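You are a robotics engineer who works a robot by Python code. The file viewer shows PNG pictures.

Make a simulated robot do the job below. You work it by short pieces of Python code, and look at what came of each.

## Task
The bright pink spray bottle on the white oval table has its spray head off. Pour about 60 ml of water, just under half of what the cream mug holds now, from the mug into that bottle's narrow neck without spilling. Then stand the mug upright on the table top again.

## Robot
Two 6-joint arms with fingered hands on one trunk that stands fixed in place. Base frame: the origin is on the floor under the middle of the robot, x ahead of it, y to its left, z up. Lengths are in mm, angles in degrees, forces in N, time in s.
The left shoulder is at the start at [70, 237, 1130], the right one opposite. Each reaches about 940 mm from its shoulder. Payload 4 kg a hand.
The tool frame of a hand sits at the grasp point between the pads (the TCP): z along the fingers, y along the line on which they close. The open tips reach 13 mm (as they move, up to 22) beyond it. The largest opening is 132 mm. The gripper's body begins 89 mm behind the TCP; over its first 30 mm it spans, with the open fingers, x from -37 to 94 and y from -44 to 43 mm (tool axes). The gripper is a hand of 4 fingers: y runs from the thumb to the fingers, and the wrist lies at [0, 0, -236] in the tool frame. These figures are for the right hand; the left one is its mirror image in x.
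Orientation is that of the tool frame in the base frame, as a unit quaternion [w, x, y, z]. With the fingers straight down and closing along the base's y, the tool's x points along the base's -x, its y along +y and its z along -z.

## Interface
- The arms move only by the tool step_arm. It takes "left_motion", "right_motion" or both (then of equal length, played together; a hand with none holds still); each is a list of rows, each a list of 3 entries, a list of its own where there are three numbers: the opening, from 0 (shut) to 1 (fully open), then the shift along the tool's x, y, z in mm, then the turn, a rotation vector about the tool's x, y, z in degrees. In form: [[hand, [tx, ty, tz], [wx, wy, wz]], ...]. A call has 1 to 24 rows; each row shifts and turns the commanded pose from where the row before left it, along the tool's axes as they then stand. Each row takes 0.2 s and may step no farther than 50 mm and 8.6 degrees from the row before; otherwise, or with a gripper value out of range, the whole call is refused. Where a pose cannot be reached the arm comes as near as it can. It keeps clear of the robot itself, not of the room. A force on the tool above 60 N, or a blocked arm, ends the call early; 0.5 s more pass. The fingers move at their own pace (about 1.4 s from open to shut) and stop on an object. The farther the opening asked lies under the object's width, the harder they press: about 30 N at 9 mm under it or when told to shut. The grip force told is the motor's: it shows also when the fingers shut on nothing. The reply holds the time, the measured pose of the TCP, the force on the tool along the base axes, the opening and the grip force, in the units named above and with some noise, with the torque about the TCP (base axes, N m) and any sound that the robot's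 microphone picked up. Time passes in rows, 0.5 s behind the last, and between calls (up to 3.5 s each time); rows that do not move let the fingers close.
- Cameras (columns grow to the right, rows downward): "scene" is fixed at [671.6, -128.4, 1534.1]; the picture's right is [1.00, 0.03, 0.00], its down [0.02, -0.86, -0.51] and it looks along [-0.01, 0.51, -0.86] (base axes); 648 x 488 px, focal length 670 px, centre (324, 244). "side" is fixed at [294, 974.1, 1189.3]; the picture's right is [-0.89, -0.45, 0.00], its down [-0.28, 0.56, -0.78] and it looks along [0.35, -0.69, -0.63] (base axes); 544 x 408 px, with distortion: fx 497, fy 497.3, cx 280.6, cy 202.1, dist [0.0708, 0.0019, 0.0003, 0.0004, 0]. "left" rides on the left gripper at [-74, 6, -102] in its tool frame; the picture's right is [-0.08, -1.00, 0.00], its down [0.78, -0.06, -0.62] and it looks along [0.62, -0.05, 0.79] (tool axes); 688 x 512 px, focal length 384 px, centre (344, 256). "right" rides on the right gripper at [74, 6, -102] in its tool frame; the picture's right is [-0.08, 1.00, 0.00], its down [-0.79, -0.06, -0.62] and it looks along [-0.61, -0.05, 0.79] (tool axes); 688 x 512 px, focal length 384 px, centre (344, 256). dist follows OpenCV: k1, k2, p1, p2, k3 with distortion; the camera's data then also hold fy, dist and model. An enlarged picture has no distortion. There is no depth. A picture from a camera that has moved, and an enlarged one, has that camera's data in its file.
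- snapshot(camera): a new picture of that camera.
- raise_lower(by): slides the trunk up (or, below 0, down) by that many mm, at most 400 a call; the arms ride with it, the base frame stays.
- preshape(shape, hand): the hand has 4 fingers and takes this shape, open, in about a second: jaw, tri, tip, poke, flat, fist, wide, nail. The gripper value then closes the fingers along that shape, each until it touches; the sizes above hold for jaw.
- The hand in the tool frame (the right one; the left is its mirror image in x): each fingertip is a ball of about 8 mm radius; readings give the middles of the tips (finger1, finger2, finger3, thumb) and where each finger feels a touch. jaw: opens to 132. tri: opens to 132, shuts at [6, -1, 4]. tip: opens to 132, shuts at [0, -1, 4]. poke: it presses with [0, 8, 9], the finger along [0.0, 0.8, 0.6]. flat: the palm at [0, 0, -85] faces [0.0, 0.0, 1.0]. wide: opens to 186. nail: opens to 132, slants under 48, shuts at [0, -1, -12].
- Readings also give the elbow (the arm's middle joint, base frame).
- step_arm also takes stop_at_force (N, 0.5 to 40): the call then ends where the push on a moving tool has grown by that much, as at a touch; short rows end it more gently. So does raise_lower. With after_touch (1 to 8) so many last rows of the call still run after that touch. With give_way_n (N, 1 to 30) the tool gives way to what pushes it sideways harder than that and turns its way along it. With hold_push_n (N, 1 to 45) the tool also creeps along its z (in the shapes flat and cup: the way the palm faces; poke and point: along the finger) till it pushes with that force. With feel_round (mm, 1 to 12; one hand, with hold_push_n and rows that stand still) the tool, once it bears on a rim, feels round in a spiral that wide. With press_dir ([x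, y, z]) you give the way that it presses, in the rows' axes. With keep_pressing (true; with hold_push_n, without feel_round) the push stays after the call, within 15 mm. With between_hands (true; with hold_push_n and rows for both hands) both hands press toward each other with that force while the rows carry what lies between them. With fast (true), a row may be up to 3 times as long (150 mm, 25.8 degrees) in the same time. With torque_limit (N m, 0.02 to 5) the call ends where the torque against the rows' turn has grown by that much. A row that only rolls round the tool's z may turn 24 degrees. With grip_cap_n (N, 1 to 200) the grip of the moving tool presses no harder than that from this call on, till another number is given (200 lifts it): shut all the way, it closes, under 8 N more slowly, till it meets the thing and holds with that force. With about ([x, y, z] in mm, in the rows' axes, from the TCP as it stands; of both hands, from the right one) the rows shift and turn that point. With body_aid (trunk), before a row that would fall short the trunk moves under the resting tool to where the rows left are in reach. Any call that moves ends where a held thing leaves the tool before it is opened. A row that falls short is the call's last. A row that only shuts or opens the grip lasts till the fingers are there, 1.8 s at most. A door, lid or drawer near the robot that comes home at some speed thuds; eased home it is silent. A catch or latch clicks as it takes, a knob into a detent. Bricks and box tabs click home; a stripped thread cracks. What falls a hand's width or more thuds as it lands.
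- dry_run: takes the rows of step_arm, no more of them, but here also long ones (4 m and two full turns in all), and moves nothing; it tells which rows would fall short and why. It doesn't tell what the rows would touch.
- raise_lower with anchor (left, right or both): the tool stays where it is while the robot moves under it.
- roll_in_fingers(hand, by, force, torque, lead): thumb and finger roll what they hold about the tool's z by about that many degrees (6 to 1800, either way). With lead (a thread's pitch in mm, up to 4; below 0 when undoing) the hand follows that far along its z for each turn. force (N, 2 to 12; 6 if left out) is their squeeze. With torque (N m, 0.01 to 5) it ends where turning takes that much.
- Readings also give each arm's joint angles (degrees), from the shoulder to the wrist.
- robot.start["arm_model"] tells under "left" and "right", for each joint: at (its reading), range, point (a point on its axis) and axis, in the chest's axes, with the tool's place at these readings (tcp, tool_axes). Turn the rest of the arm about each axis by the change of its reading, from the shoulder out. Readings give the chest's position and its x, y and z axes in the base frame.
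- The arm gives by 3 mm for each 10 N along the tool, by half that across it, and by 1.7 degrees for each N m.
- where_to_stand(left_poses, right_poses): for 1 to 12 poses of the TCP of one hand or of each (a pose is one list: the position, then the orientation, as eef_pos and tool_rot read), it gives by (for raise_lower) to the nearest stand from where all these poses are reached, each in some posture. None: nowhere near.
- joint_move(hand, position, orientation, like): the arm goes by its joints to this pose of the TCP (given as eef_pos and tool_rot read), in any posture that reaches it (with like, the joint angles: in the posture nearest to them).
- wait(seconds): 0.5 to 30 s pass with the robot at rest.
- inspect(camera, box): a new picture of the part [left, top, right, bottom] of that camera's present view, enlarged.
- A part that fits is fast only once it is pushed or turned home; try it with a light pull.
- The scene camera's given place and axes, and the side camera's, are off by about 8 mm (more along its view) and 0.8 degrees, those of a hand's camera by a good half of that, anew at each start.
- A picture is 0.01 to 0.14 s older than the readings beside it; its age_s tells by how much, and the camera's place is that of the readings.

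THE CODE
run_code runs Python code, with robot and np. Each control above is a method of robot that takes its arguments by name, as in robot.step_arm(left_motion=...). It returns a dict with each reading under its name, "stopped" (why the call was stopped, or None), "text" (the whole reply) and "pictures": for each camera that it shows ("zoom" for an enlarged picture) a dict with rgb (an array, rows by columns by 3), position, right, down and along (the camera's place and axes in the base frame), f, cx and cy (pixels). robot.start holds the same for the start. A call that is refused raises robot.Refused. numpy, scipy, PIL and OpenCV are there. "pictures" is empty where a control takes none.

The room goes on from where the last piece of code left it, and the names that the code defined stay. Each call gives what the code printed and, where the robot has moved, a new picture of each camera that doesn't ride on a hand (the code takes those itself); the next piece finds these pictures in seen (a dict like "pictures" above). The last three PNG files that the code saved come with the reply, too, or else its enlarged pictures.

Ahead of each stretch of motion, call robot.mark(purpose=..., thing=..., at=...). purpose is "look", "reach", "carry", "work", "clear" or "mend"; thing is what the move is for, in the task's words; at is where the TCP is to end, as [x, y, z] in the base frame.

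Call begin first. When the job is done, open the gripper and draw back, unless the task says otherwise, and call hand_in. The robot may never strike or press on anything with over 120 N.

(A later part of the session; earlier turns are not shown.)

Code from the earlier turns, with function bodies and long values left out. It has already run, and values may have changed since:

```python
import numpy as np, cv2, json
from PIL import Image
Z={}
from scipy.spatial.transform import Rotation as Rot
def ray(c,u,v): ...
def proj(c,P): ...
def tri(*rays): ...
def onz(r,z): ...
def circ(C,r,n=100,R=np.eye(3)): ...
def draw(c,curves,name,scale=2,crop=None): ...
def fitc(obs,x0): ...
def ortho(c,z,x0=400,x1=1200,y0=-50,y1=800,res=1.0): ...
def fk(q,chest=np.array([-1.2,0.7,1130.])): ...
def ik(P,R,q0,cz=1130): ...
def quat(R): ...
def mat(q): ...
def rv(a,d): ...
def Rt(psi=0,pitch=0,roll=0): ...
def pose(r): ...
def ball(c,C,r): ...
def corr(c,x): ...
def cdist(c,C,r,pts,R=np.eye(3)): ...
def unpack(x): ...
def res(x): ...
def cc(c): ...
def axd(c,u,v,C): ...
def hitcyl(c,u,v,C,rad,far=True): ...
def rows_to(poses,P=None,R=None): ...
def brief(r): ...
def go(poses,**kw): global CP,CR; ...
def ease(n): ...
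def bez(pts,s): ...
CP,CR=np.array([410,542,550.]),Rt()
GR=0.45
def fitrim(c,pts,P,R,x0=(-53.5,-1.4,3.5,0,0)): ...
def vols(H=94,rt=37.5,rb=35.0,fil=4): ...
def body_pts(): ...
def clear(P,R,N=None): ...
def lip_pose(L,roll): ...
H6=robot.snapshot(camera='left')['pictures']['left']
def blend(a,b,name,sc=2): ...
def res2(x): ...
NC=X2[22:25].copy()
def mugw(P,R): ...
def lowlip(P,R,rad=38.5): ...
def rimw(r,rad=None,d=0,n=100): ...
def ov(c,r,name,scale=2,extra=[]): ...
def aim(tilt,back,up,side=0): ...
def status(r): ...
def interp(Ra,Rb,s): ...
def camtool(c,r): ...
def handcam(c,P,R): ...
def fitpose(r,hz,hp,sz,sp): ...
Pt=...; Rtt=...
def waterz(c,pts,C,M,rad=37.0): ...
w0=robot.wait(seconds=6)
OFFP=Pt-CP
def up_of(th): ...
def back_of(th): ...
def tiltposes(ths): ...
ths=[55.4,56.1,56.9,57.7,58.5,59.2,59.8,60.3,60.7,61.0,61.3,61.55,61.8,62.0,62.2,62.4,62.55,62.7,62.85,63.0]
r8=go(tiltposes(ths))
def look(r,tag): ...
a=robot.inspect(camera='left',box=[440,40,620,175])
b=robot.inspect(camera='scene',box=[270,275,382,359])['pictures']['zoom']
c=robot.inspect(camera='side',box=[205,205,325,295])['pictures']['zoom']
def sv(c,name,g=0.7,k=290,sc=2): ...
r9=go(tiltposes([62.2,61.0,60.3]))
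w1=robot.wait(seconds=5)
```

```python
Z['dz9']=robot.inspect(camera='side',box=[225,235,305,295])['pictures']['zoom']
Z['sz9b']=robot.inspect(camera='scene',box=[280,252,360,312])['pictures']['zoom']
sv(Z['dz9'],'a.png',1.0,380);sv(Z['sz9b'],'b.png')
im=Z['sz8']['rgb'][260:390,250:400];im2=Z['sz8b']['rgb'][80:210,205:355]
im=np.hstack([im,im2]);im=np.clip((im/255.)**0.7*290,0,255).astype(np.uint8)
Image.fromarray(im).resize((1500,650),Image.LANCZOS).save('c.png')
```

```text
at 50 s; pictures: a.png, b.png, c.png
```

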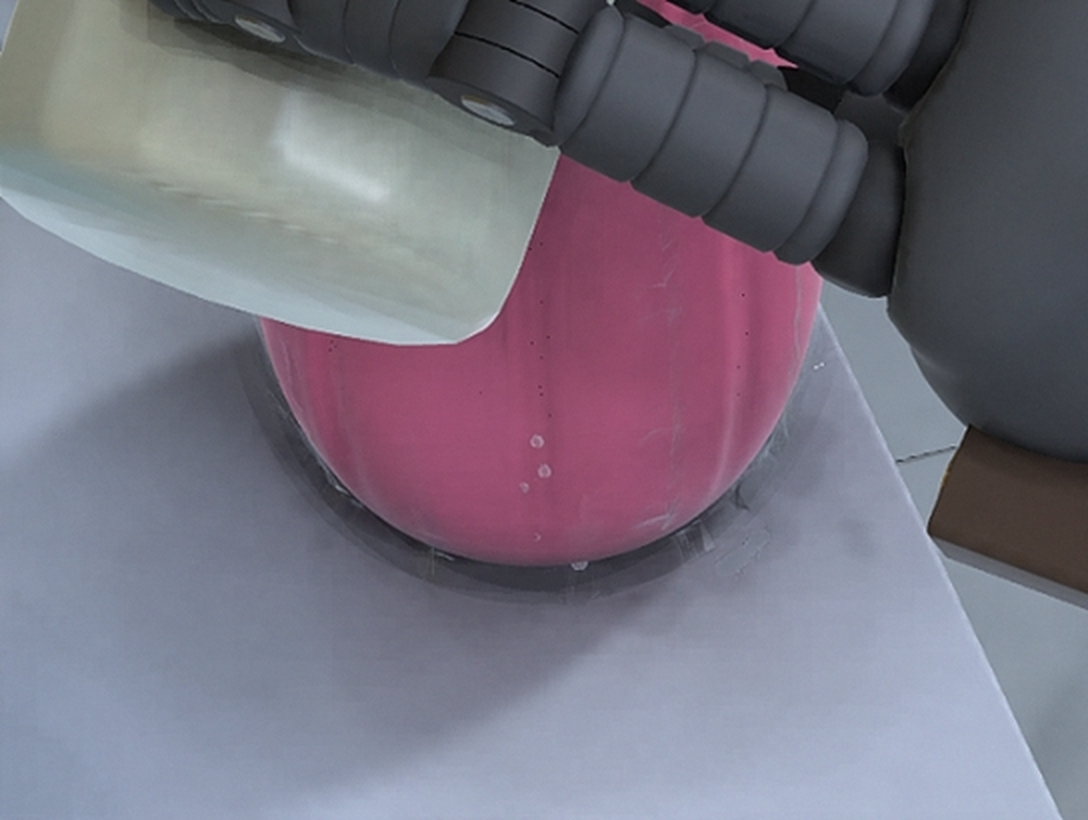

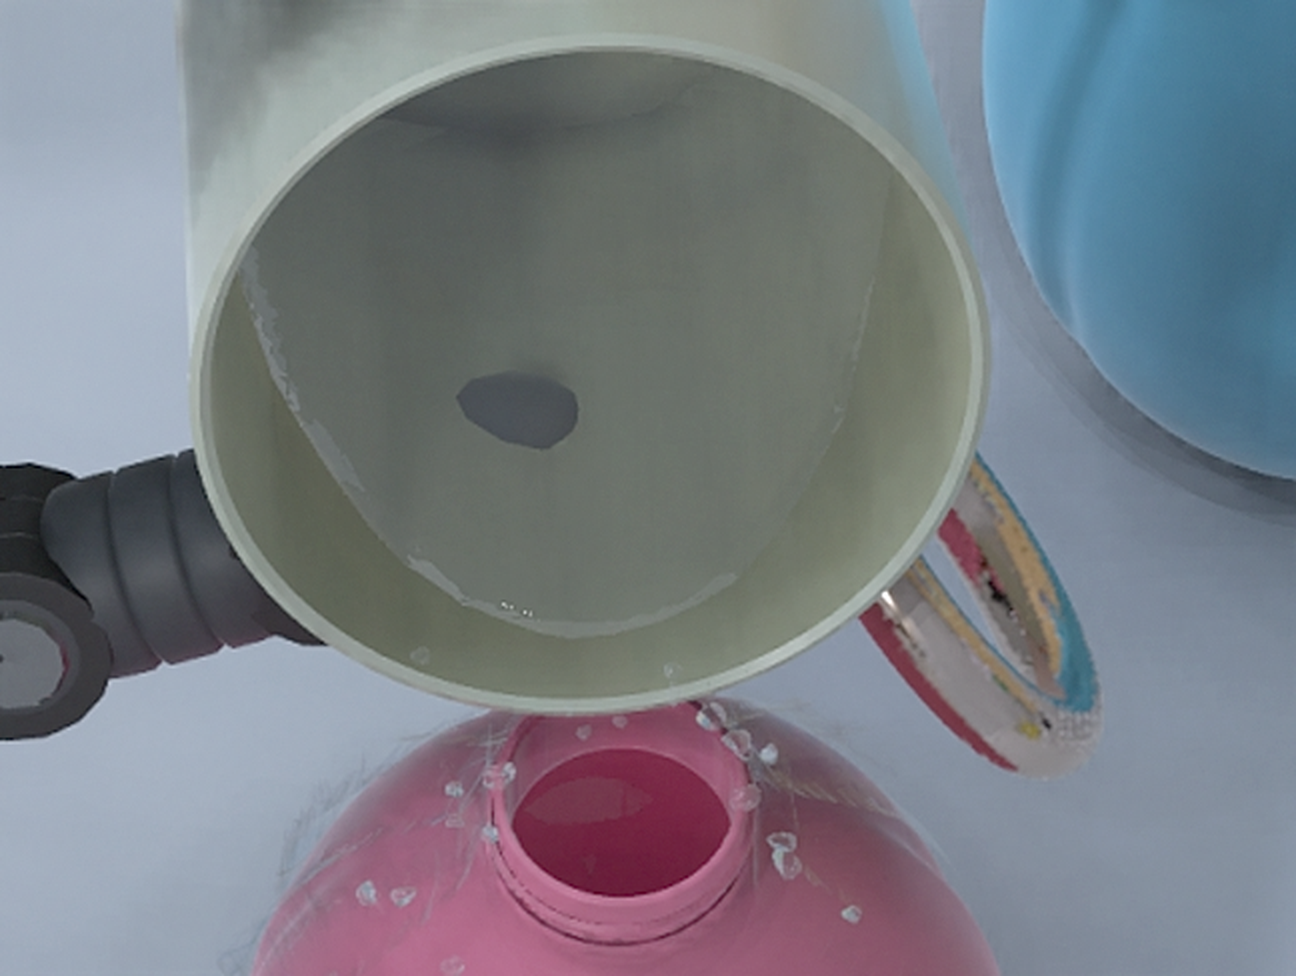

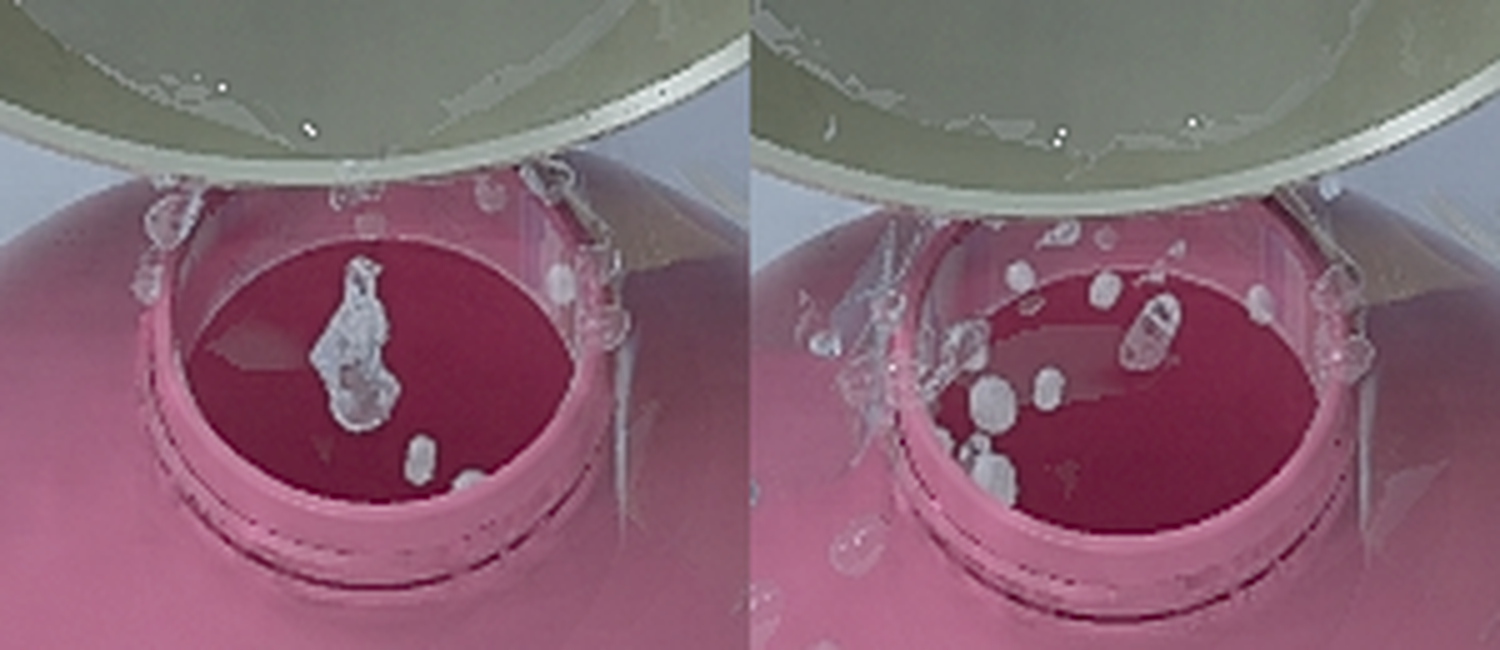

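```python
P9,R9=fitpose(w1,Z['hz9'],np.array([(876,235),(815,157),(700,197),(560,287),(810,400),(720,523),(580,638),(480,693)])/2,Z['sz9b'],np.array([(190,400),(991,360),(620,33),(590,716),(300,152),(870,125),(875,605),(310,630)])/2)
C9,M9=mugw(P9,R9)
h9=waterz(Z['sz9b'],np.array([(580,637),(470,607),(720,588),(375,525),(800,490),(300,410),(850,380)])/2,C9,M9)-lowlip(P9,R9,37.5)[0][2];print(h9)
th9=lowlip(P9,R9)[1]
for H,rb in [(94,35),(97,35),(100,35),(97,33)]:
    Yv,Dv=vols(H,rb=rb)
    V=lambda th,h=0:((-(Yv-37.5)*np.sin(np.radians(th))-Dv*np.cos(np.radians(th)))<h).sum()*0.125/1000
    print(H,rb,'upright',round((Dv>60.5).sum()*.125/1000),'55deg',round(V(55,-7.1)),'now',round(V(th9,h9[:5].mean())),[(t,round(V(t))) for t in range(60,78,2)])
for c,r,nm in [(Z['sz8'],r8,'8')]:
    print(tri(ray(cc(Z['hz8']),555/2,400/2),ray(cc(Z['sz8']),643/2,600/2))[0]-NC)
for u,v in [(495,245),(580,520),(670,455),(535,583)]: print('drop',onz(ray(cc(Z['hz8']),u/2,v/2),NC[2]+1)-NC)
```

```text
d [ 0.4 -1.2 -0.7 -0.1 -0.1 -0. ] res 1.96 lip-neck [-1.4  5.1  9.4] tilt 60.62 {'mug': 3.7, 'handle': 13.8, 'thumb': 12.1, 'fingers': 76.9, 'red': 93.3, 'blue': 64.1, 'zmin': 506.9}
[-4.4 -4.2 -4.3 -4.6 -4.7 -5.6 -4.8]
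94 35 upright 132 55deg 119 now 98 [(60, 129), (62, 116), (64, 103), (66, 91), (68, 79), (70, 68), (72, 57), (74, 47), (76, 38)]
97 35 upright 144 55deg 129 now 107 [(60, 139), (62, 125), (64, 111), (66, 98), (68, 85), (70, 73), (72, 62), (74, 51), (76, 41)]
100 35 upright 156 55deg 140 now 115 [(60, 149), (62, 134), (64, 119), (66, 105), (68, 92), (70, 79), (72, 67), (74, 55), (76, 44)]
97 33 upright 131 55deg 119 now 97 [(60, 128), (62, 115), (64, 102), (66, 89), (68, 77), (70, 65), (72, 54), (74, 44), (76, 35)]
[-1.9  5.   0.7]
drop [10.5  0.4  1. ]
drop [-12.7   6.1   1. ]
drop [-14.5   2.4   1. ]
drop [-13.4   8.8   1. ]
at 50 s; pictures: none, as the robot has not moved
```

```python
P8,R8=fitpose(r8,Z['hz8'],np.array([(843,125),(790,63),(680,108),(560,195),(800,270),(740,370),(690,418),(490,570)])/2,Z['sz8'],np.array([(352,375),(924,350),(660,125),(640,595),(430,212),(840,190),(840,527),(435,535)])/2)
C8,M8=mugw(P8,R8);L8=lowlip(P8,R8,37.5)[0]
print('level35',waterz(Z['sz8'],np.array([(530,540),(730,530),(470,465),(790,470),(425,390),(825,385)])/2,C8,M8)-L8[2])
print('level40',waterz(Z['sz8b'],np.array([(540,221),(440,200),(640,192),(385,135),(700,100),(345,60),(730,40)])/2,C8,M8)-L8[2])
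hc=handcam(Z['hz8'],P8,R8)
for u,v in [(430,335),(490,362),(540,392)]:
    o,d=ray(hc,u/2,v/2);p=o+d*(NC[0]-1-o[0])/d[0];print('stream',p-NC)
for u,v in [(645,630),(643,660),(645,685)]:
    o,d=ray(cc(Z['sz8']),u/2,v/2);print('blob',[o+d*(NC[1]+y-o[1])/d[1]-NC for y in (3,0,-3)])
pc,Rc=aim(63,back_of(63),up_of(63));print('true-cmd',P8-pc,np.degrees(Rot.from_matrix(R8@Rc.T).as_rotvec()).round(2).tolist(),OFFP)
```

```text
d [ 0.7 -0.3  0.3 -0.  -0.2 -0. ] res 2.19 lip-neck [-0.3  5.2  7.8] tilt 63.24 {'mug': 2.7, 'handle': 14.9, 'thumb': 13.1, 'fingers': 76.1, 'red': 94.2, 'blue': 62.5, 'zmin': 507.0}
level35 [ 1.  -1.2  0.  -0.   0.3 -0.5]
level40 [-0.8  1.6 -0.1  0.9 -1.6 -0.7 -0.9]
stream [-1.   3.6  6.1]
stream [-1.   3.   3.1]
stream [-1.   2.7  0.4]
blob [array([-1.2,  3. , -1.1]), array([-1.1,  0. ,  5.1]), array([-1. , -3. , 11.4])]
blob [array([ -1.5,   3. , -10.9]), array([-1.4,  0. , -4.6]), array([-1.3, -3. ,  1.7])]
blob [array([ -1.2,   3. , -19.2]), array([ -1.1,  -0. , -12.9]), array([-1. , -3. , -6.5])]
true-cmd [ 0.9  0.  -0.6] [-0.08, 0.03, -0.09] [ 0.8 -0.4 -0.4]
at 50 s; pictures: none, as the robot has not moved
```

```python
Yv,Dv=vols(94)
TH=np.arange(54,80,1.);HH=np.arange(-12,8.1,0.5)
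TAB=np.array([np.searchsorted(np.sort(-(Yv-37.5)*np.sin(np.radians(t))-Dv*np.cos(np.radians(t))),HH)*.125/1000 for t in TH])
def head(V,th):
    i=int(np.clip(th-54,0,len(TH)-2));f=th-TH[i];return np.interp(V,TAB[i]*(1-f)+TAB[i+1]*f,HH)
def simflow(V,tt,thh,T,k,h0):
    out=[]
    for t_ in np.arange(0,T,0.02):
        th=np.interp(t_-0.25,tt,thh);h=head(V,th);Q=k*max(h-h0,0)**2;V-=Q*0.02;out.append((t_,th,h,Q,V))
    return np.array(out)
ths1=np.r_[55,ths]+0.2*np.linspace(0,1,21)
for k,h0,V0 in [(0.6,-2.5,119),(1.0,-2.5,119),(0.3,-3,119),(0.6,-2,119),(0.4,-2.5,119),(0.25,-3.5,119)]:
    o=simflow(V0,np.r_[np.arange(21)*0.2,13.9,14.5],np.r_[ths1,63.2,60.6],16,k,h0)
    print(k,h0,'peakQ',o[:,3].max().round(1),[(round(o[int(t_/0.02),2],1),round(o[int(t_/0.02),3],1)) for t_ in (4.8,9.6)],'end',o[-1,2].round(1),o[-1,4].round(1))
```

```text
0.6 -2.5 peakQ 4.8 [(np.float64(-0.0), np.float64(3.6)), (np.float64(-1.4), np.float64(0.8))] end -4.6 97.5
1.0 -2.5 peakQ 5.8 [(np.float64(-0.6), np.float64(3.8)), (np.float64(-1.7), np.float64(0.6))] end -4.8 95.9
0.3 -3 peakQ 3.9 [(np.float64(0.3), np.float64(3.3)), (np.float64(-1.1), np.float64(1.0))] end -4.5 97.8
0.6 -2 peakQ 4.2 [(np.float64(0.3), np.float64(3.3)), (np.float64(-0.9), np.float64(0.7))] end -4.0 100.4
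0.4 -2.5 peakQ 4.0 [(np.float64(0.3), np.float64(3.2)), (np.float64(-1.0), np.float64(0.9))] end -4.3 99.2
0.25 -3.5 peakQ 4.0 [(np.float64(0.2), np.float64(3.4)), (np.float64(-1.4), np.float64(1.1))] end -4.8 96.1
at 50 s; pictures: none, as the robot has not moved
```

```python
OFFP=np.array([0.9,0.0,-0.5]);OFFR=rv([1,0,0],0.1)
def up_of(th): return float(np.interp(th,[58,60.5,63,66,69,72],[11.5,10.3,9.3,8.4,7.7,7.0]))
def back_of(th): return 2.7
def tiltposes(ths): return [(GR,)+aim(th,back_of(th),up_of(th),0.5) for th in ths]
thA=np.r_[61.4,62.6,63.7,64.6,65.1,65.4,65.4+0.135*np.arange(1,19)]
print(thA)
V9=float(np.interp(-4.45+2.2,HH,TAB[6]*.38+TAB[7]*.62));print('V9',V9,'V0',np.interp(-7.1+2.2,HH,TAB[1]))
o=simflow(V9,np.arange(25)*0.2,np.r_[60.6,thA],10,0.5,-0.3);print(o[::25])
for th in [61.4,63,65,68,71]:
    _,p,R=tiltposes([th])[0];print(th,p,clear(p+OFFP,OFFR@R))
print(CP)
```

```text
[61.4 62.6 63.7 64.6 65.1 65.4 65.5 65.7 65.8 65.9 66.1 66.2 66.3 66.5
 66.6 66.8 66.9 67.  67.2 67.3 67.4 67.6 67.7 67.8]
V9 111.018725 V0 132.49535
[[  0.   60.6  -2.3   0.  111. ]
 [  0.5  61.7  -1.1   0.  111. ]
 [  1.   64.4   1.6   1.8 110.7]
 [  1.5  65.4   2.4   3.8 109.2]
 [  2.   65.8   2.5   3.9 107.3]
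 [  2.5  66.1   2.5   4.  105.3]
 [  3.   66.4   2.5   4.  103.3]
 [  3.5  66.8   2.5   4.1 101.3]
 [  4.   67.1   2.6   4.1  99.3]
 [  4.5  67.5   2.6   4.1  97.2]
 [  5.   67.8   2.6   4.1  95.2]
 [  5.5  67.8   2.3   3.4  93.3]
 [  6.   67.8   2.    2.7  91.8]
 [  6.5  67.8   1.8   2.3  90.6]
 [  7.   67.8   1.7   1.9  89.5]
 [  7.5  67.8   1.5   1.6  88.6]
 [  8.   67.8   1.4   1.4  87.9]
 [  8.5  67.8   1.3   1.2  87.2]
 [  9.   67.8   1.2   1.1  86.6]
 [  9.5  67.8   1.1   1.   86.1]]
61.4 [644.5 392.7 576.3] {'mug': 3.1, 'handle': 14.6, 'thumb': 10.7, 'fingers': 75.9, 'red': 96.2, 'blue': 63.6, 'zmin': 507.8}
63 [644.6 392.4 577.4] {'mug': 2.9, 'handle': 15.0, 'thumb': 11.5, 'fingers': 75.7, 'red': 96.7, 'blue': 63.4, 'zmin': 508.4}
65 [644.8 391.9 578.9] {'mug': 2.8, 'handle': 15.5, 'thumb': 12.6, 'fingers': 75.7, 'red': 97.5, 'blue': 63.1, 'zmin': 509.3}
68 [645.1 391.  581.2] {'mug': 2.7, 'handle': 16.3, 'thumb': 14.4, 'fingers': 75.7, 'red': 98.9, 'blue': 62.9, 'zmin': 510.9}
71 [645.3 390.  583.6] {'mug': 2.7, 'handle': 17.2, 'thumb': 16.2, 'fingers': 75.8, 'red': 100.6, 'blue': 62.7, 'zmin': 512.7}
[644.  395.5 574.1]
at 50 s; pictures: none, as the robot has not moved
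```

```python
thA=np.r_[60.9,61.8,63.0,64.0,64.8,65.2,65.45,65.45+0.135*np.arange(1,18)]
r10=go(tiltposes(thA))
Z['hz10']=robot.inspect(camera='left',box=[440,20,620,155])['pictures']['zoom']
Z['sz10']=robot.inspect(camera='scene',box=[262,265,382,355])['pictures']['zoom']
status(r10);sv(Z['hz10'],'a.png');sv(Z['sz10'],'b.png')
```

```text
t 55.1 stopped None pos [644.8 391.1 580.1] err [-0.2  0.  -0.9] roterr [-0.18, 0.31, -0.18] F [-0.6, -0.5, -2.0] T [0.0, 0.03, -0.01] w 67.3 g 26.9 q [-2.1, 19.2, 0.0, 75.9, 2.1, 15.9, 40.7]
lip-neck [-1.   2.6  7.8] tilt 67.5 az -83.7 {'mug': 2.5, 'handle': 14.7, 'thumb': 14.2, 'fingers': 75.5, 'red': 98.4, 'blue': 63.9, 'zmin': 510.1}
at 56 s; pictures: scene, side, a.png, b.png
```

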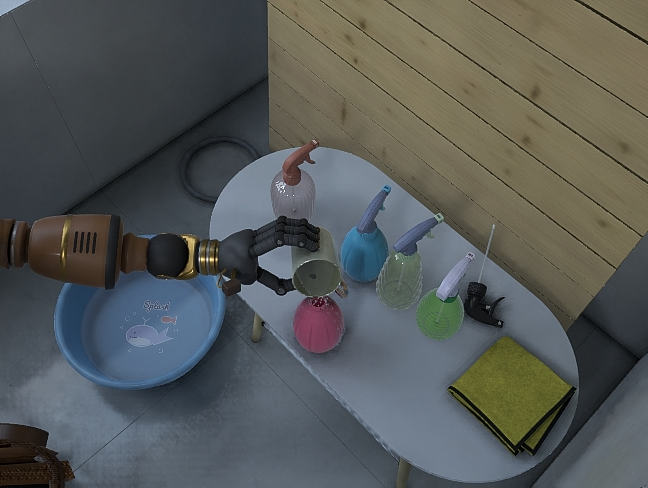

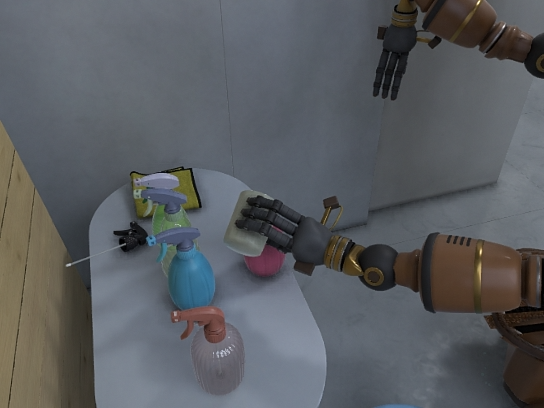

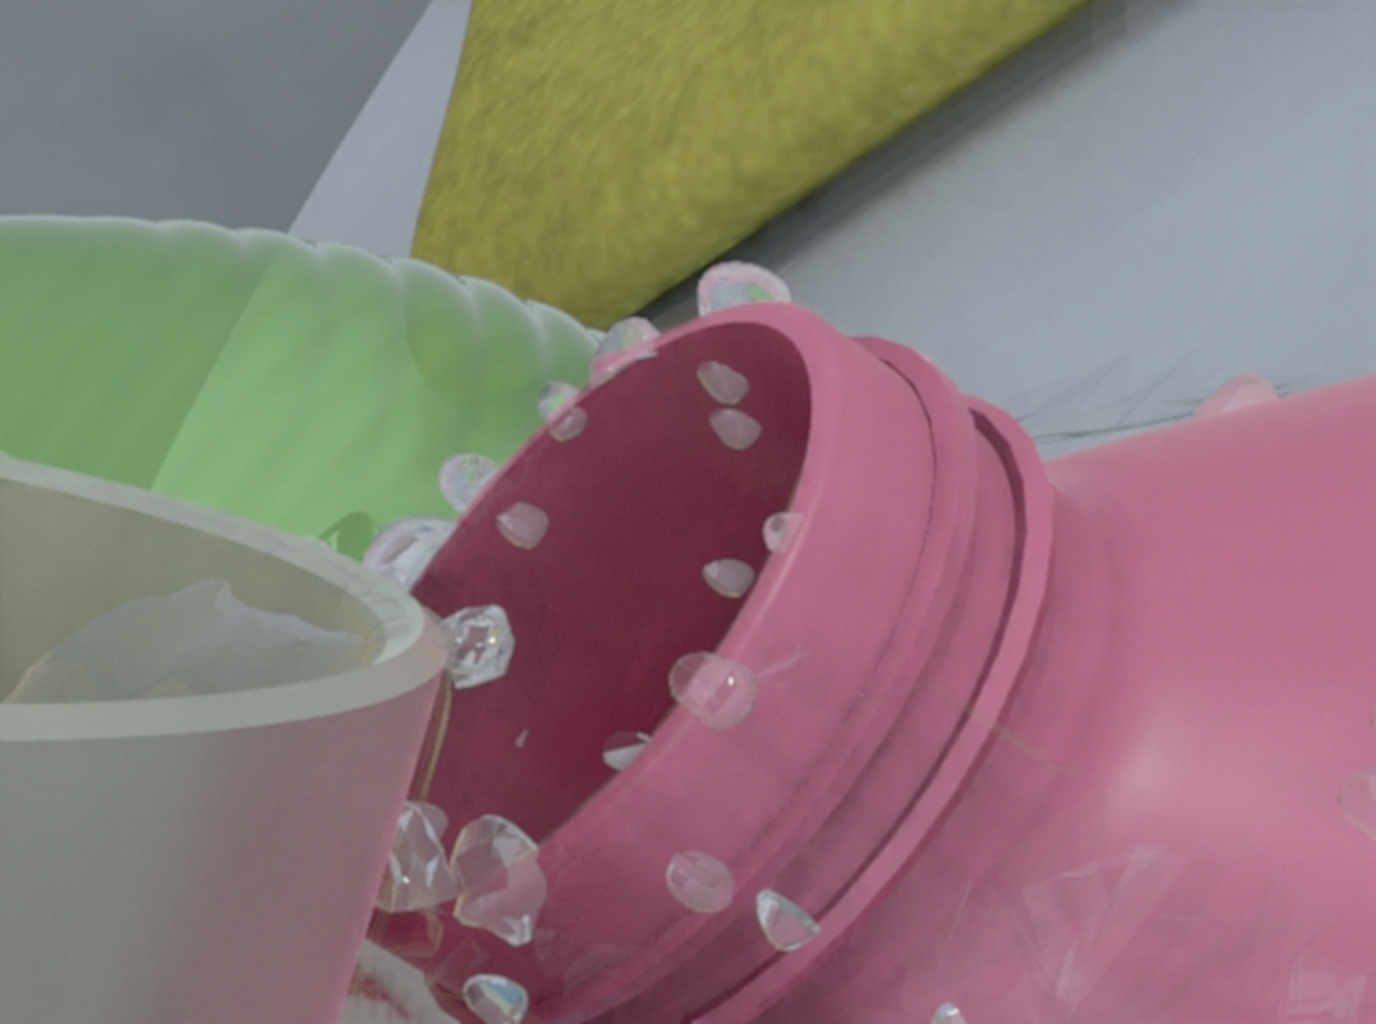

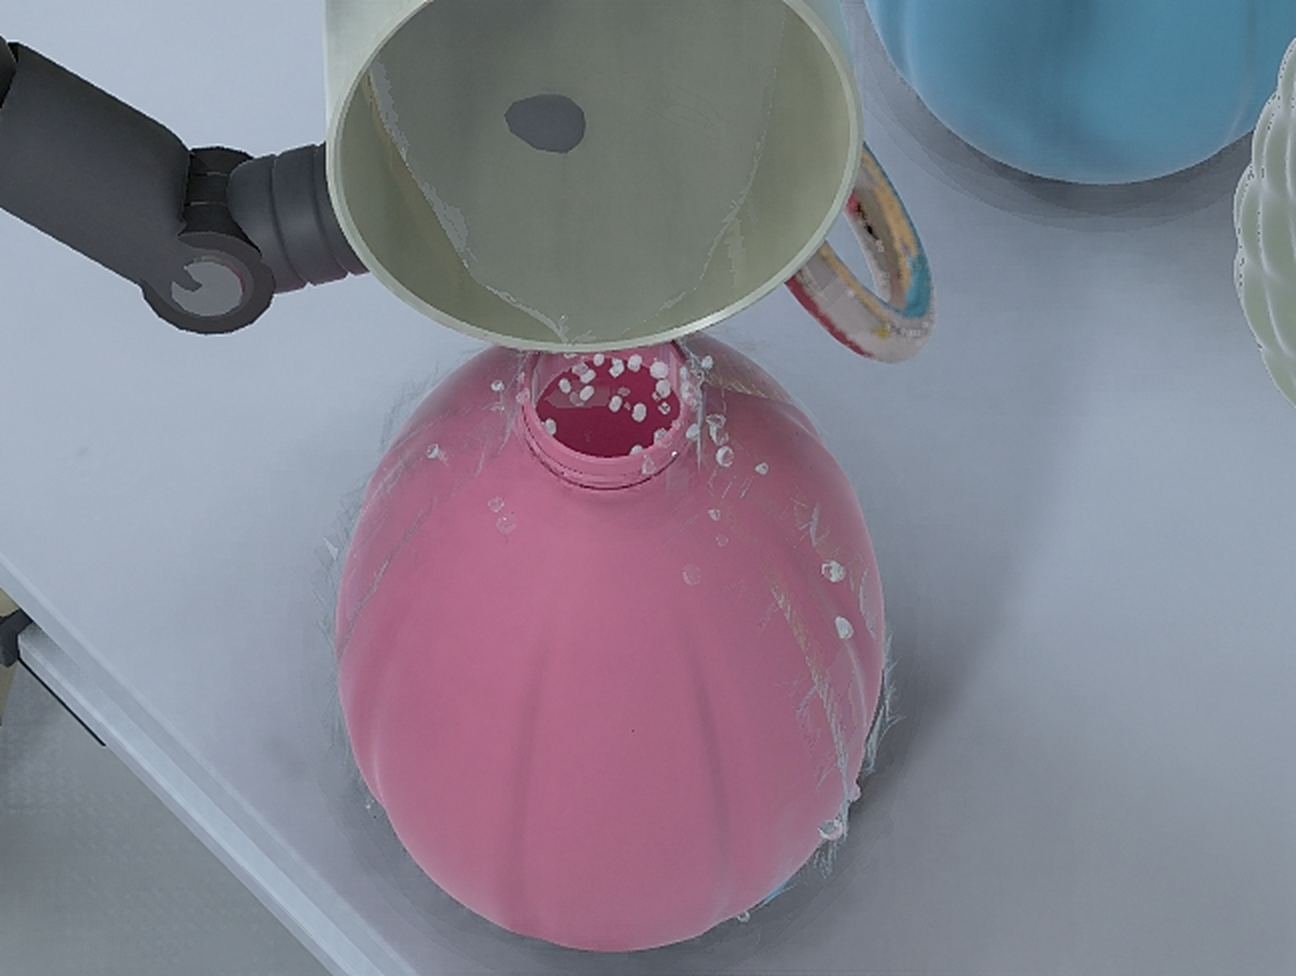

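```python
P10,R10=fitpose(r10,Z['hz10'],np.array([(812,400),(745,323),(650,357),(520,468),(790,515),(740,610),(650,740),(560,828)])/2,Z['sz10'],np.array([(328,165),(863,125),(590,353),(400,297),(780,285),(350,70),(840,35)])/2)
C10,M10=mugw(P10,R10);L10=lowlip(P10,R10,37.5)[0]
h10=waterz(Z['sz10'],np.array([(470,272),(700,280),(425,195),(745,200),(385,120),(770,110),(520,305),(665,310)])/2,C10,M10)-L10[2];print(h10)
th10=lowlip(P10,R10)[1]
def Vof(th,h):
    i=int(np.clip(th-54,0,len(TH)-2));f=th-TH[i];return float(np.interp(h,HH,TAB[i]*(1-f)+TAB[i+1]*f))
print(Vof(th10,h10[2:6].mean()+2.2))
im=Z['sz10']['rgb'][150:260,240:380];im=np.clip((im/255.)**0.7*290,0,255).astype(np.uint8)
Image.fromarray(im).resize((1260,990),Image.LANCZOS).save('c.png')
im=Z['sz10']['rgb'][330:488,300:480];im=np.clip((im/255.)**0.9*400,0,255).astype(np.uint8)
Image.fromarray(im).resize((1080,948),Image.LANCZOS).save('b.png')
print(proj(cc(Z['sz10']),[lowlip(P10,R10)[0],NC]))
```

```text
d [ 0.4 -0.2  1.  -0.2 -0.1  0. ] res 2.6 lip-neck [-0.6  2.3  9. ] tilt 67.27 {'mug': 3.5, 'handle': 15.6, 'thumb': 14.5, 'fingers': 76.4, 'red': 98.6, 'blue': 63.6, 'zmin': 511.3}
[ 1.1  0.3  0.   0.2  1.3 -0.7 -0.3 -0. ]
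97.44919400078948
[[302.6 173.5]
 [304.6 193.6]]
at 56 s; pictures: c.png, b.png
```

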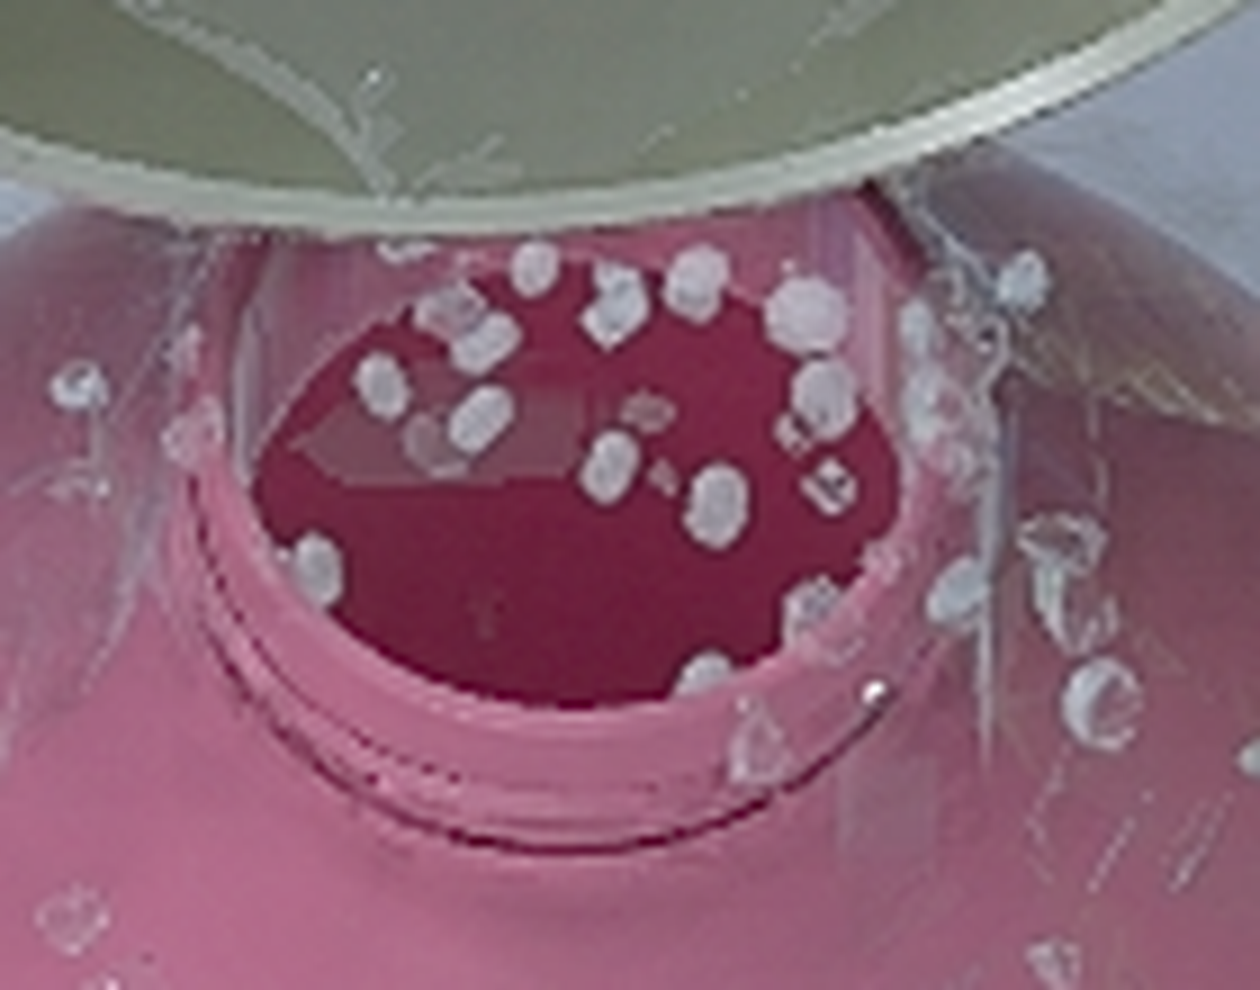

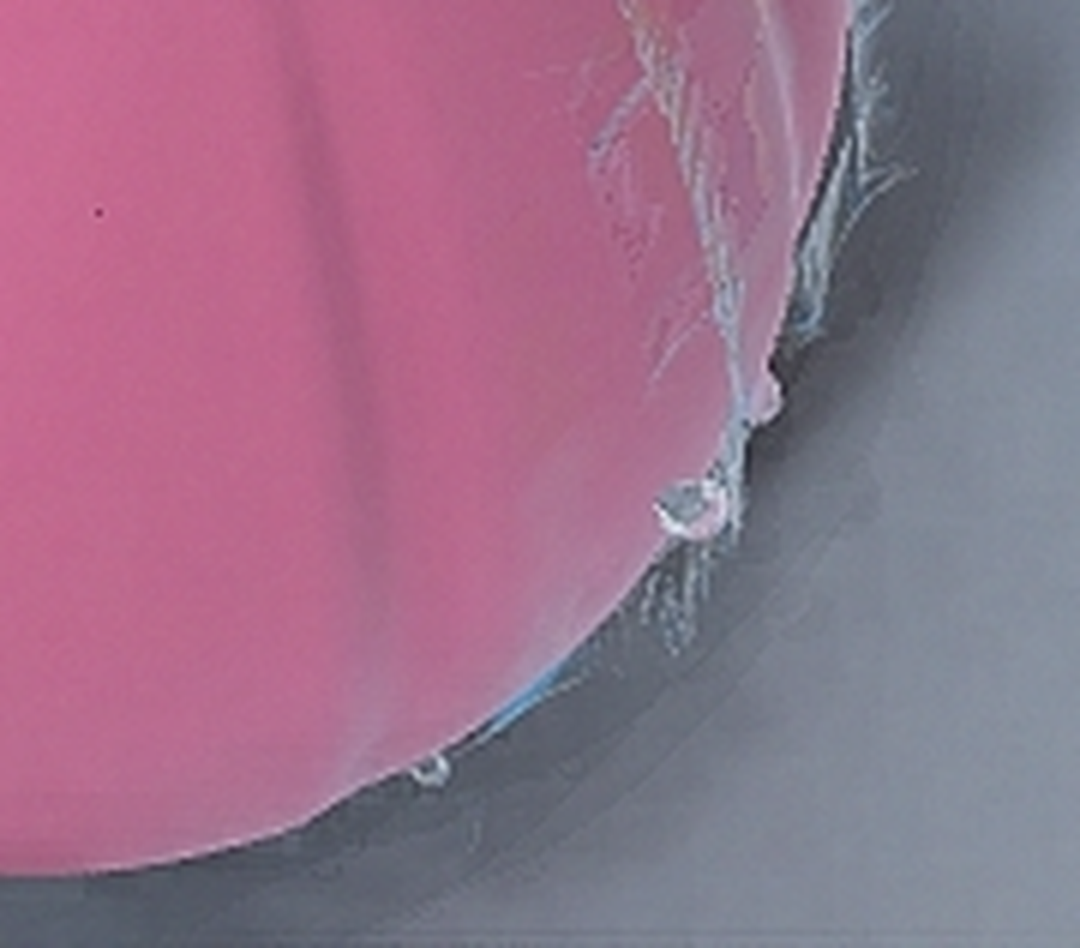

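```python
def up_of(th): return float(np.interp(th,[55,58,60.5,63,66,68,70,72],[13,11.5,10.3,9.2,8.1,7.4,6.7,6.1]))
def back_of(th): return 3.4
def tiltposes(ths): return [(GR,)+aim(th,back_of(th),up_of(th),0.1) for th in ths]
thB=np.r_[68.5,69.1,69.45,69.45+0.16*np.arange(1,18),69.6,65.8,62,60]
print(thB)
for k,h0 in [(0.5,-0.3),(0.35,-0.6),(0.8,0.1)]:
    o0=simflow(97.4,[0,1],[67.4,67.4],3.9,k,h0)
    o=simflow(o0[-1,4],np.arange(25)*0.2,np.r_[67.75,thB]-0.3,6,k,h0);print(o0[-1,4].round(1),'Q',o[::25,3],'out',(132.5-o[-1,4]).round(1))
for th in [68.5,70,72,65.8,62,60]:
    _,p,R=tiltposes([th])[0];print(th,p,clear(p+OFFP,OFFR@R))
```

```text
[68.5 69.1 69.5 69.6 69.8 69.9 70.1 70.2 70.4 70.6 70.7 70.9 71.  71.2
 71.4 71.5 71.7 71.9 72.  72.2 69.6 65.8 62.  60. ]
89.2 Q [1.2 2.6 4.2 4.3 4.4 4.4 4.5 4.5 4.5 0.  0.  0. ] out 60.5
89.6 Q [1.2 2.5 3.8 3.9 4.1 4.2 4.3 4.3 4.3 0.  0.  0. ] out 59.2
89.2 Q [1.  2.9 4.8 4.8 4.7 4.7 4.7 4.6 4.6 0.  0.  0. ] out 61.7
68.5 [644.6 391.5 581.1] {'mug': 2.5, 'handle': 16.1, 'thumb': 15.0, 'fingers': 75.6, 'red': 98.3, 'blue': 62.9, 'zmin': 510.6}
70 [644.8 391.  582.1] {'mug': 2.2, 'handle': 16.4, 'thumb': 15.8, 'fingers': 75.5, 'red': 99.2, 'blue': 62.9, 'zmin': 511.3}
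72 [644.9 390.3 583.5] {'mug': 2.0, 'handle': 17.0, 'thumb': 16.8, 'fingers': 75.3, 'red': 100.4, 'blue': 62.8, 'zmin': 512.4}
65.8 [644.4 392.4 579.2] {'mug': 2.7, 'handle': 15.4, 'thumb': 13.6, 'fingers': 75.9, 'red': 97.0, 'blue': 63.2, 'zmin': 509.4}
62 [644.1 393.3 576.7] {'mug': 3.3, 'handle': 14.6, 'thumb': 11.6, 'fingers': 76.2, 'red': 95.6, 'blue': 63.6, 'zmin': 507.9}
60 [643.9 393.7 575.4] {'mug': 3.6, 'handle': 14.2, 'thumb': 10.6, 'fingers': 76.5, 'red': 95.1, 'blue': 64.0, 'zmin': 507.4}
at 56 s; pictures: none, as the robot has not moved
```

```python
r11=go(tiltposes(thB));status(r11)
w2=robot.wait(seconds=5);print(w2['left_mean force'],w2['right_mean force'])
Z['hz11']=robot.inspect(camera='left',box=[440,40,620,175])['pictures']['zoom']
Z['sz11']=robot.inspect(camera='scene',box=[252,248,398,358])['pictures']['zoom']
Z['dz11']=robot.inspect(camera='side',box=[225,235,305,295])['pictures']['zoom']
Z['H11']=robot.snapshot(camera='left')['pictures']['left']
sv(Z['hz11'],'a.png');sv(Z['sz11'],'b.png');sv(Z['dz11'],'c.png',1.0,380)
```

```text
t 64.9 stopped None pos [643.2 393.8 575.8] err [-0.7  0.1  0.4] roterr [0.26, -0.26, 0.13] F [-0.4, -0.4, -1.3] T [-0.01, 0.05, -0.02] w 67.3 g 26.6 q [-1.9, 19.1, 0.0, 74.4, 2.2, 17.6, 47.8]
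lip-neck [-1.9  3.6 11.3] tilt 60.13 az -83.3 {'mug': 4.5, 'handle': 13.8, 'thumb': 11.6, 'fingers': 77.4, 'red': 94.5, 'blue': 65.3, 'zmin': 508.4}
[-0.2, -0.09, -1.5] [0.01, 0.01, 0.08]
at 70 s; pictures: scene, side, a.png, b.png, c.png
```

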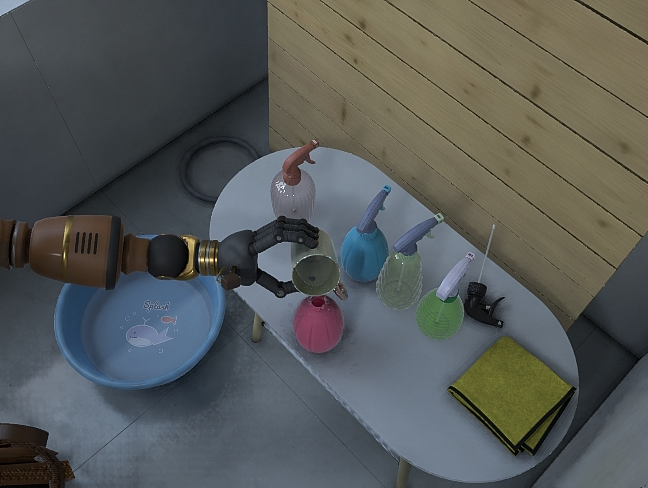

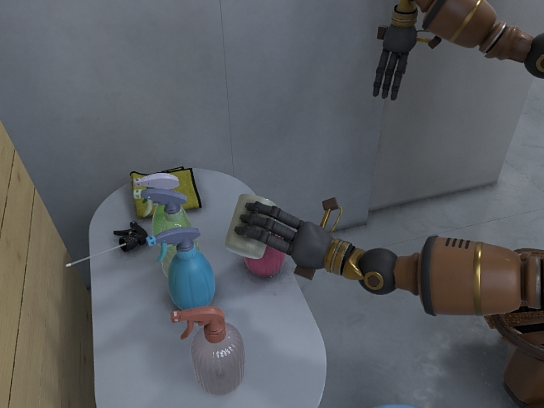

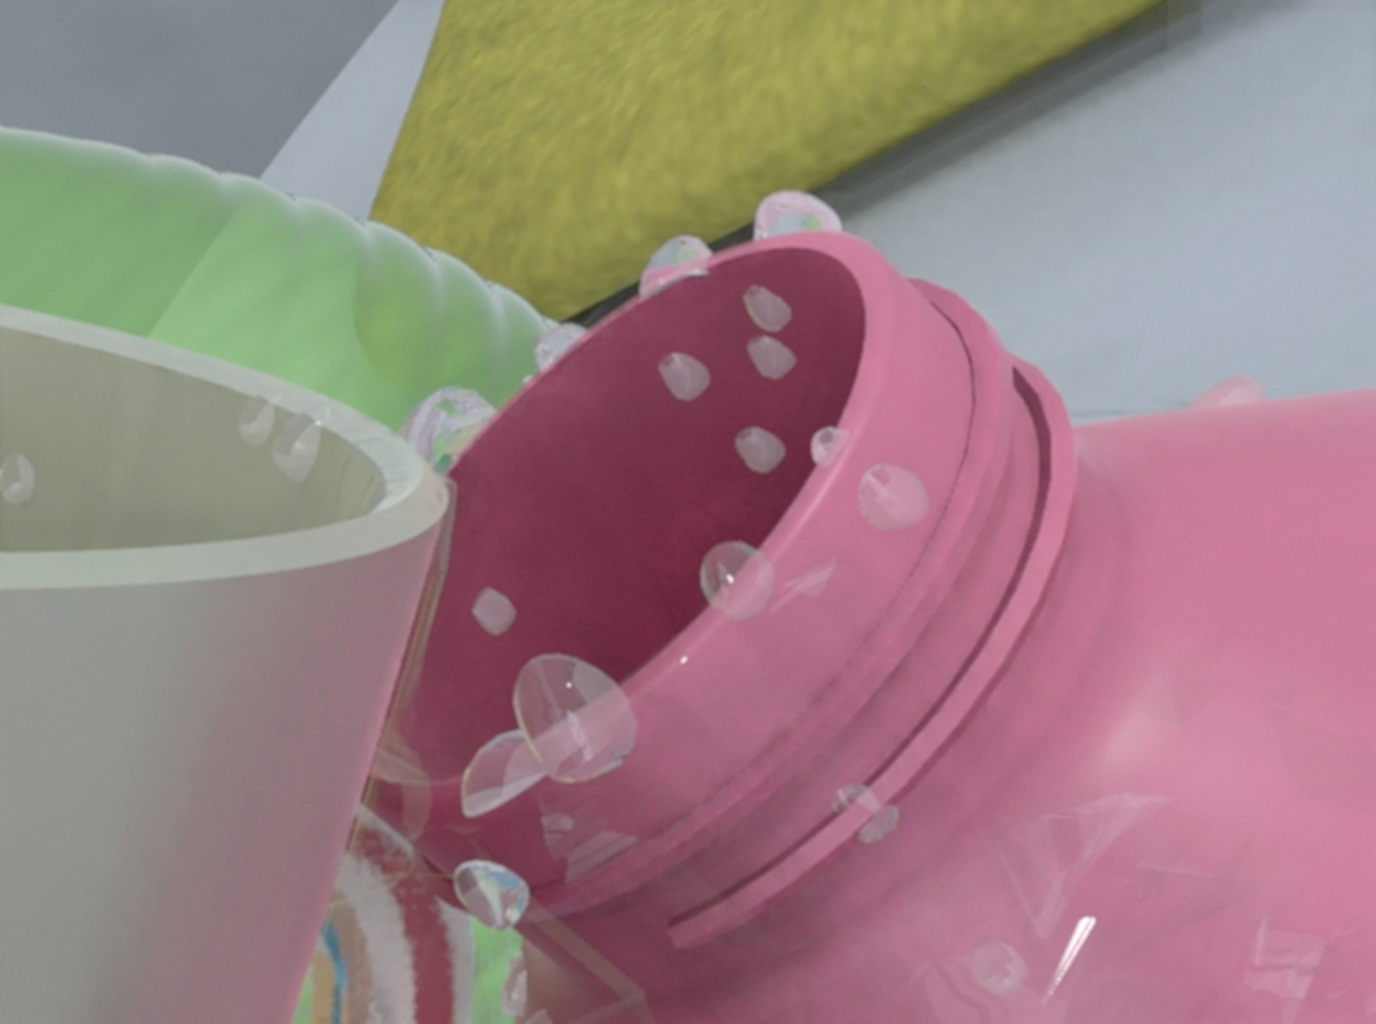

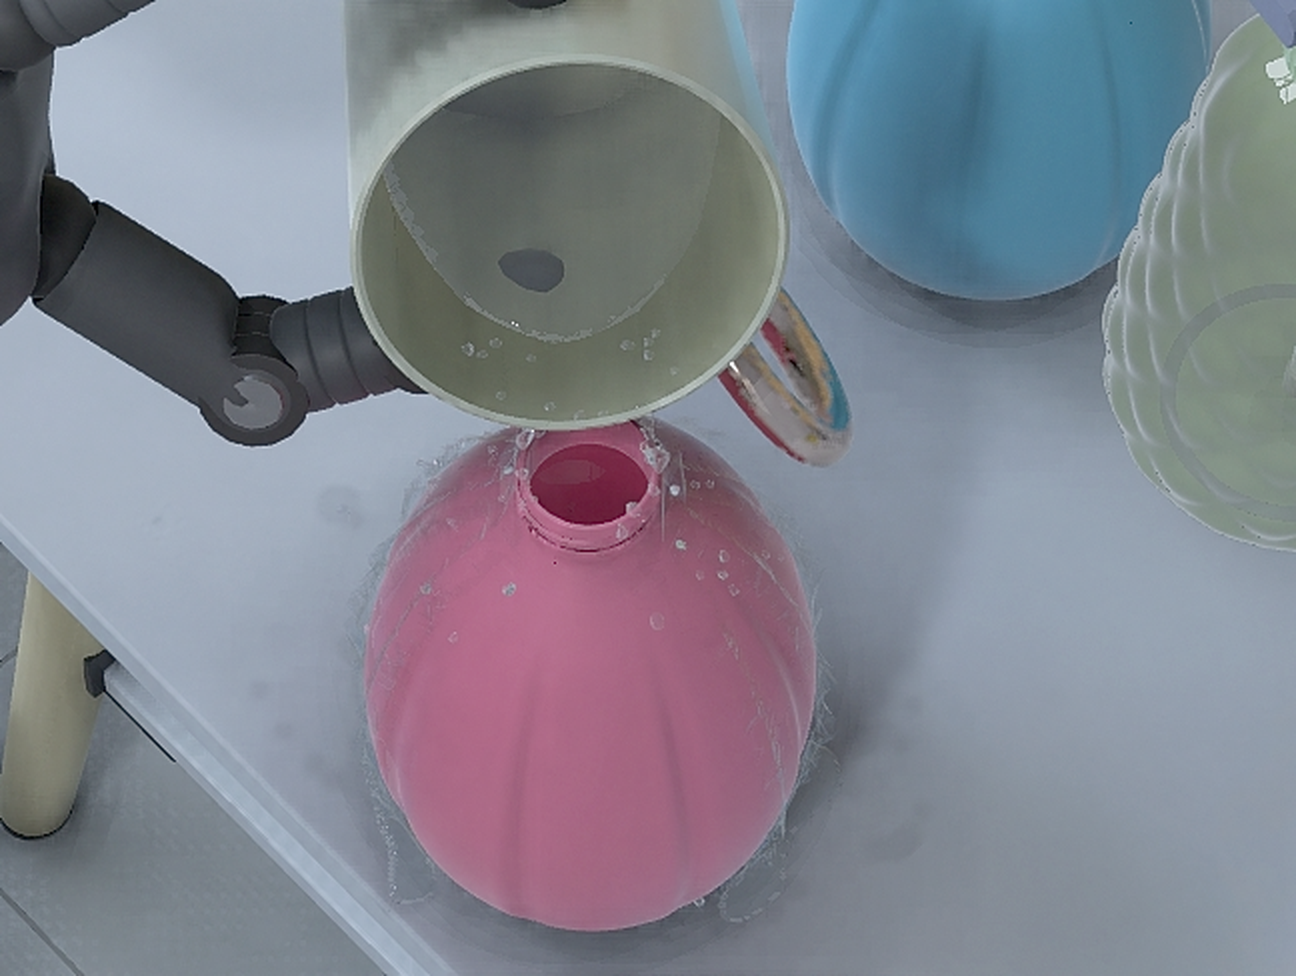

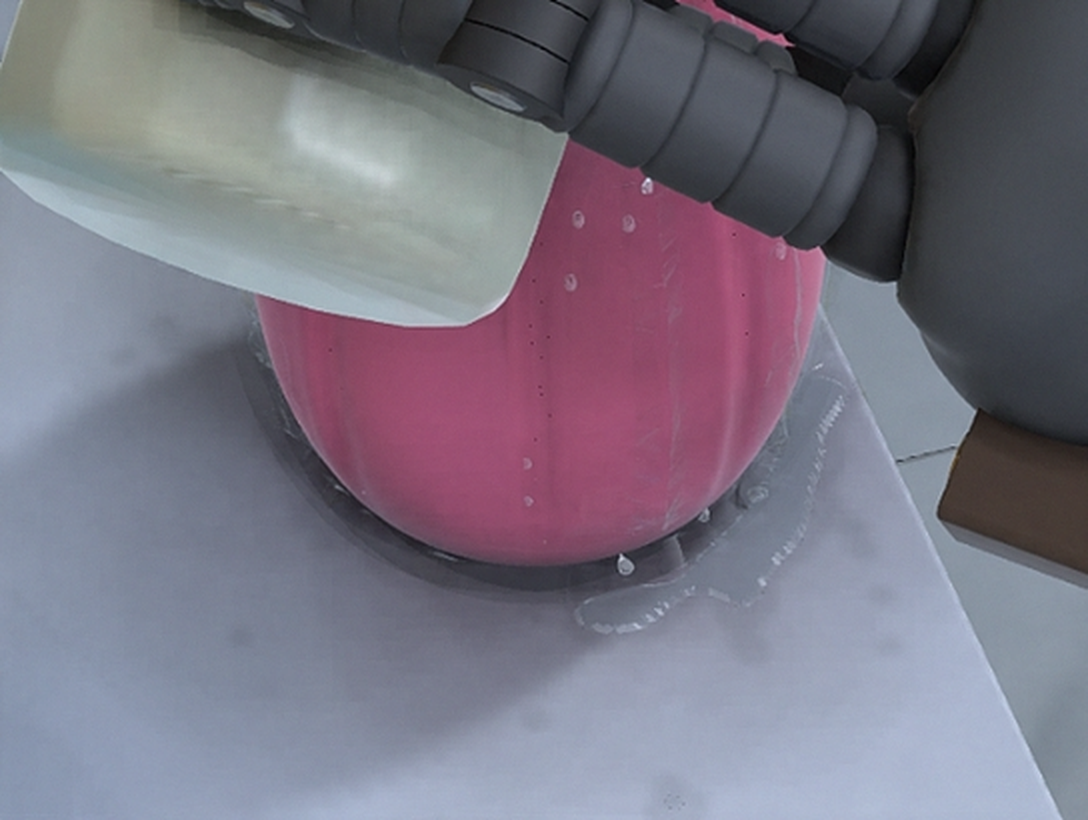

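```python
P11,R11=fitpose(w2,Z['hz11'],np.array([(865,320),(805,248),(700,281),(560,372),(820,472),(750,562),(640,672)])/2,Z['sz11'],np.array([(351,262),(790,230),(590,56),(570,430),(410,122),(725,105),(725,370),(415,383)])/2)
C11,M11=mugw(P11,R11)
h11=waterz(Z['sz11'],np.array([(555,341),(490,319),(630,315),(440,275),(675,262),(400,215),(705,195)])/2,C11,M11)-lowlip(P11,R11,37.5)[0][2];print(h11)
th11=lowlip(P11,R11)[1];V11=Vof(th11,h11[:5].mean()+2.2);print('left',V11,'out',132.5-V11)
poly=np.array([onz(ray(cc(Z['dz11']),u/2,v/2),403)[:2] for u,v in [(578,612),(620,633),(665,618),(690,595),(750,605),(800,530),(850,390),(820,370),(780,450),(720,540),(640,585)]]);print(poly,cv2.contourArea(poly.astype(np.float32)))
blend(H6,Z['H11'],'c.png')
```

```text
d [ 0.4 -0.7  0.4 -0.  -0.1  0. ] res 1.42 lip-neck [-1.6  3.  11.9] tilt 60.09 {'mug': 4.7, 'handle': 14.1, 'thumb': 11.4, 'fingers': 77.4, 'red': 95.2, 'blue': 65.2, 'zmin': 509.0}
[-12.4 -12.3 -12.8 -12.2 -13.5 -12.  -14.2]
left 69.54172270754908 out 62.958277292450916
[[638.9 358. ]
 [631.2 358.9]
 [626.5 353.1]
 [625.2 347.2]
 [616.  344.9]
 [616.1 327.6]
 [622.4 297.3]
 [628.6 295.5]
 [626.5 313.8]
 [626.3 335. ]
 [633.  348.8]] 561.2444519922137
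at 70 s; pictures: c.png
```

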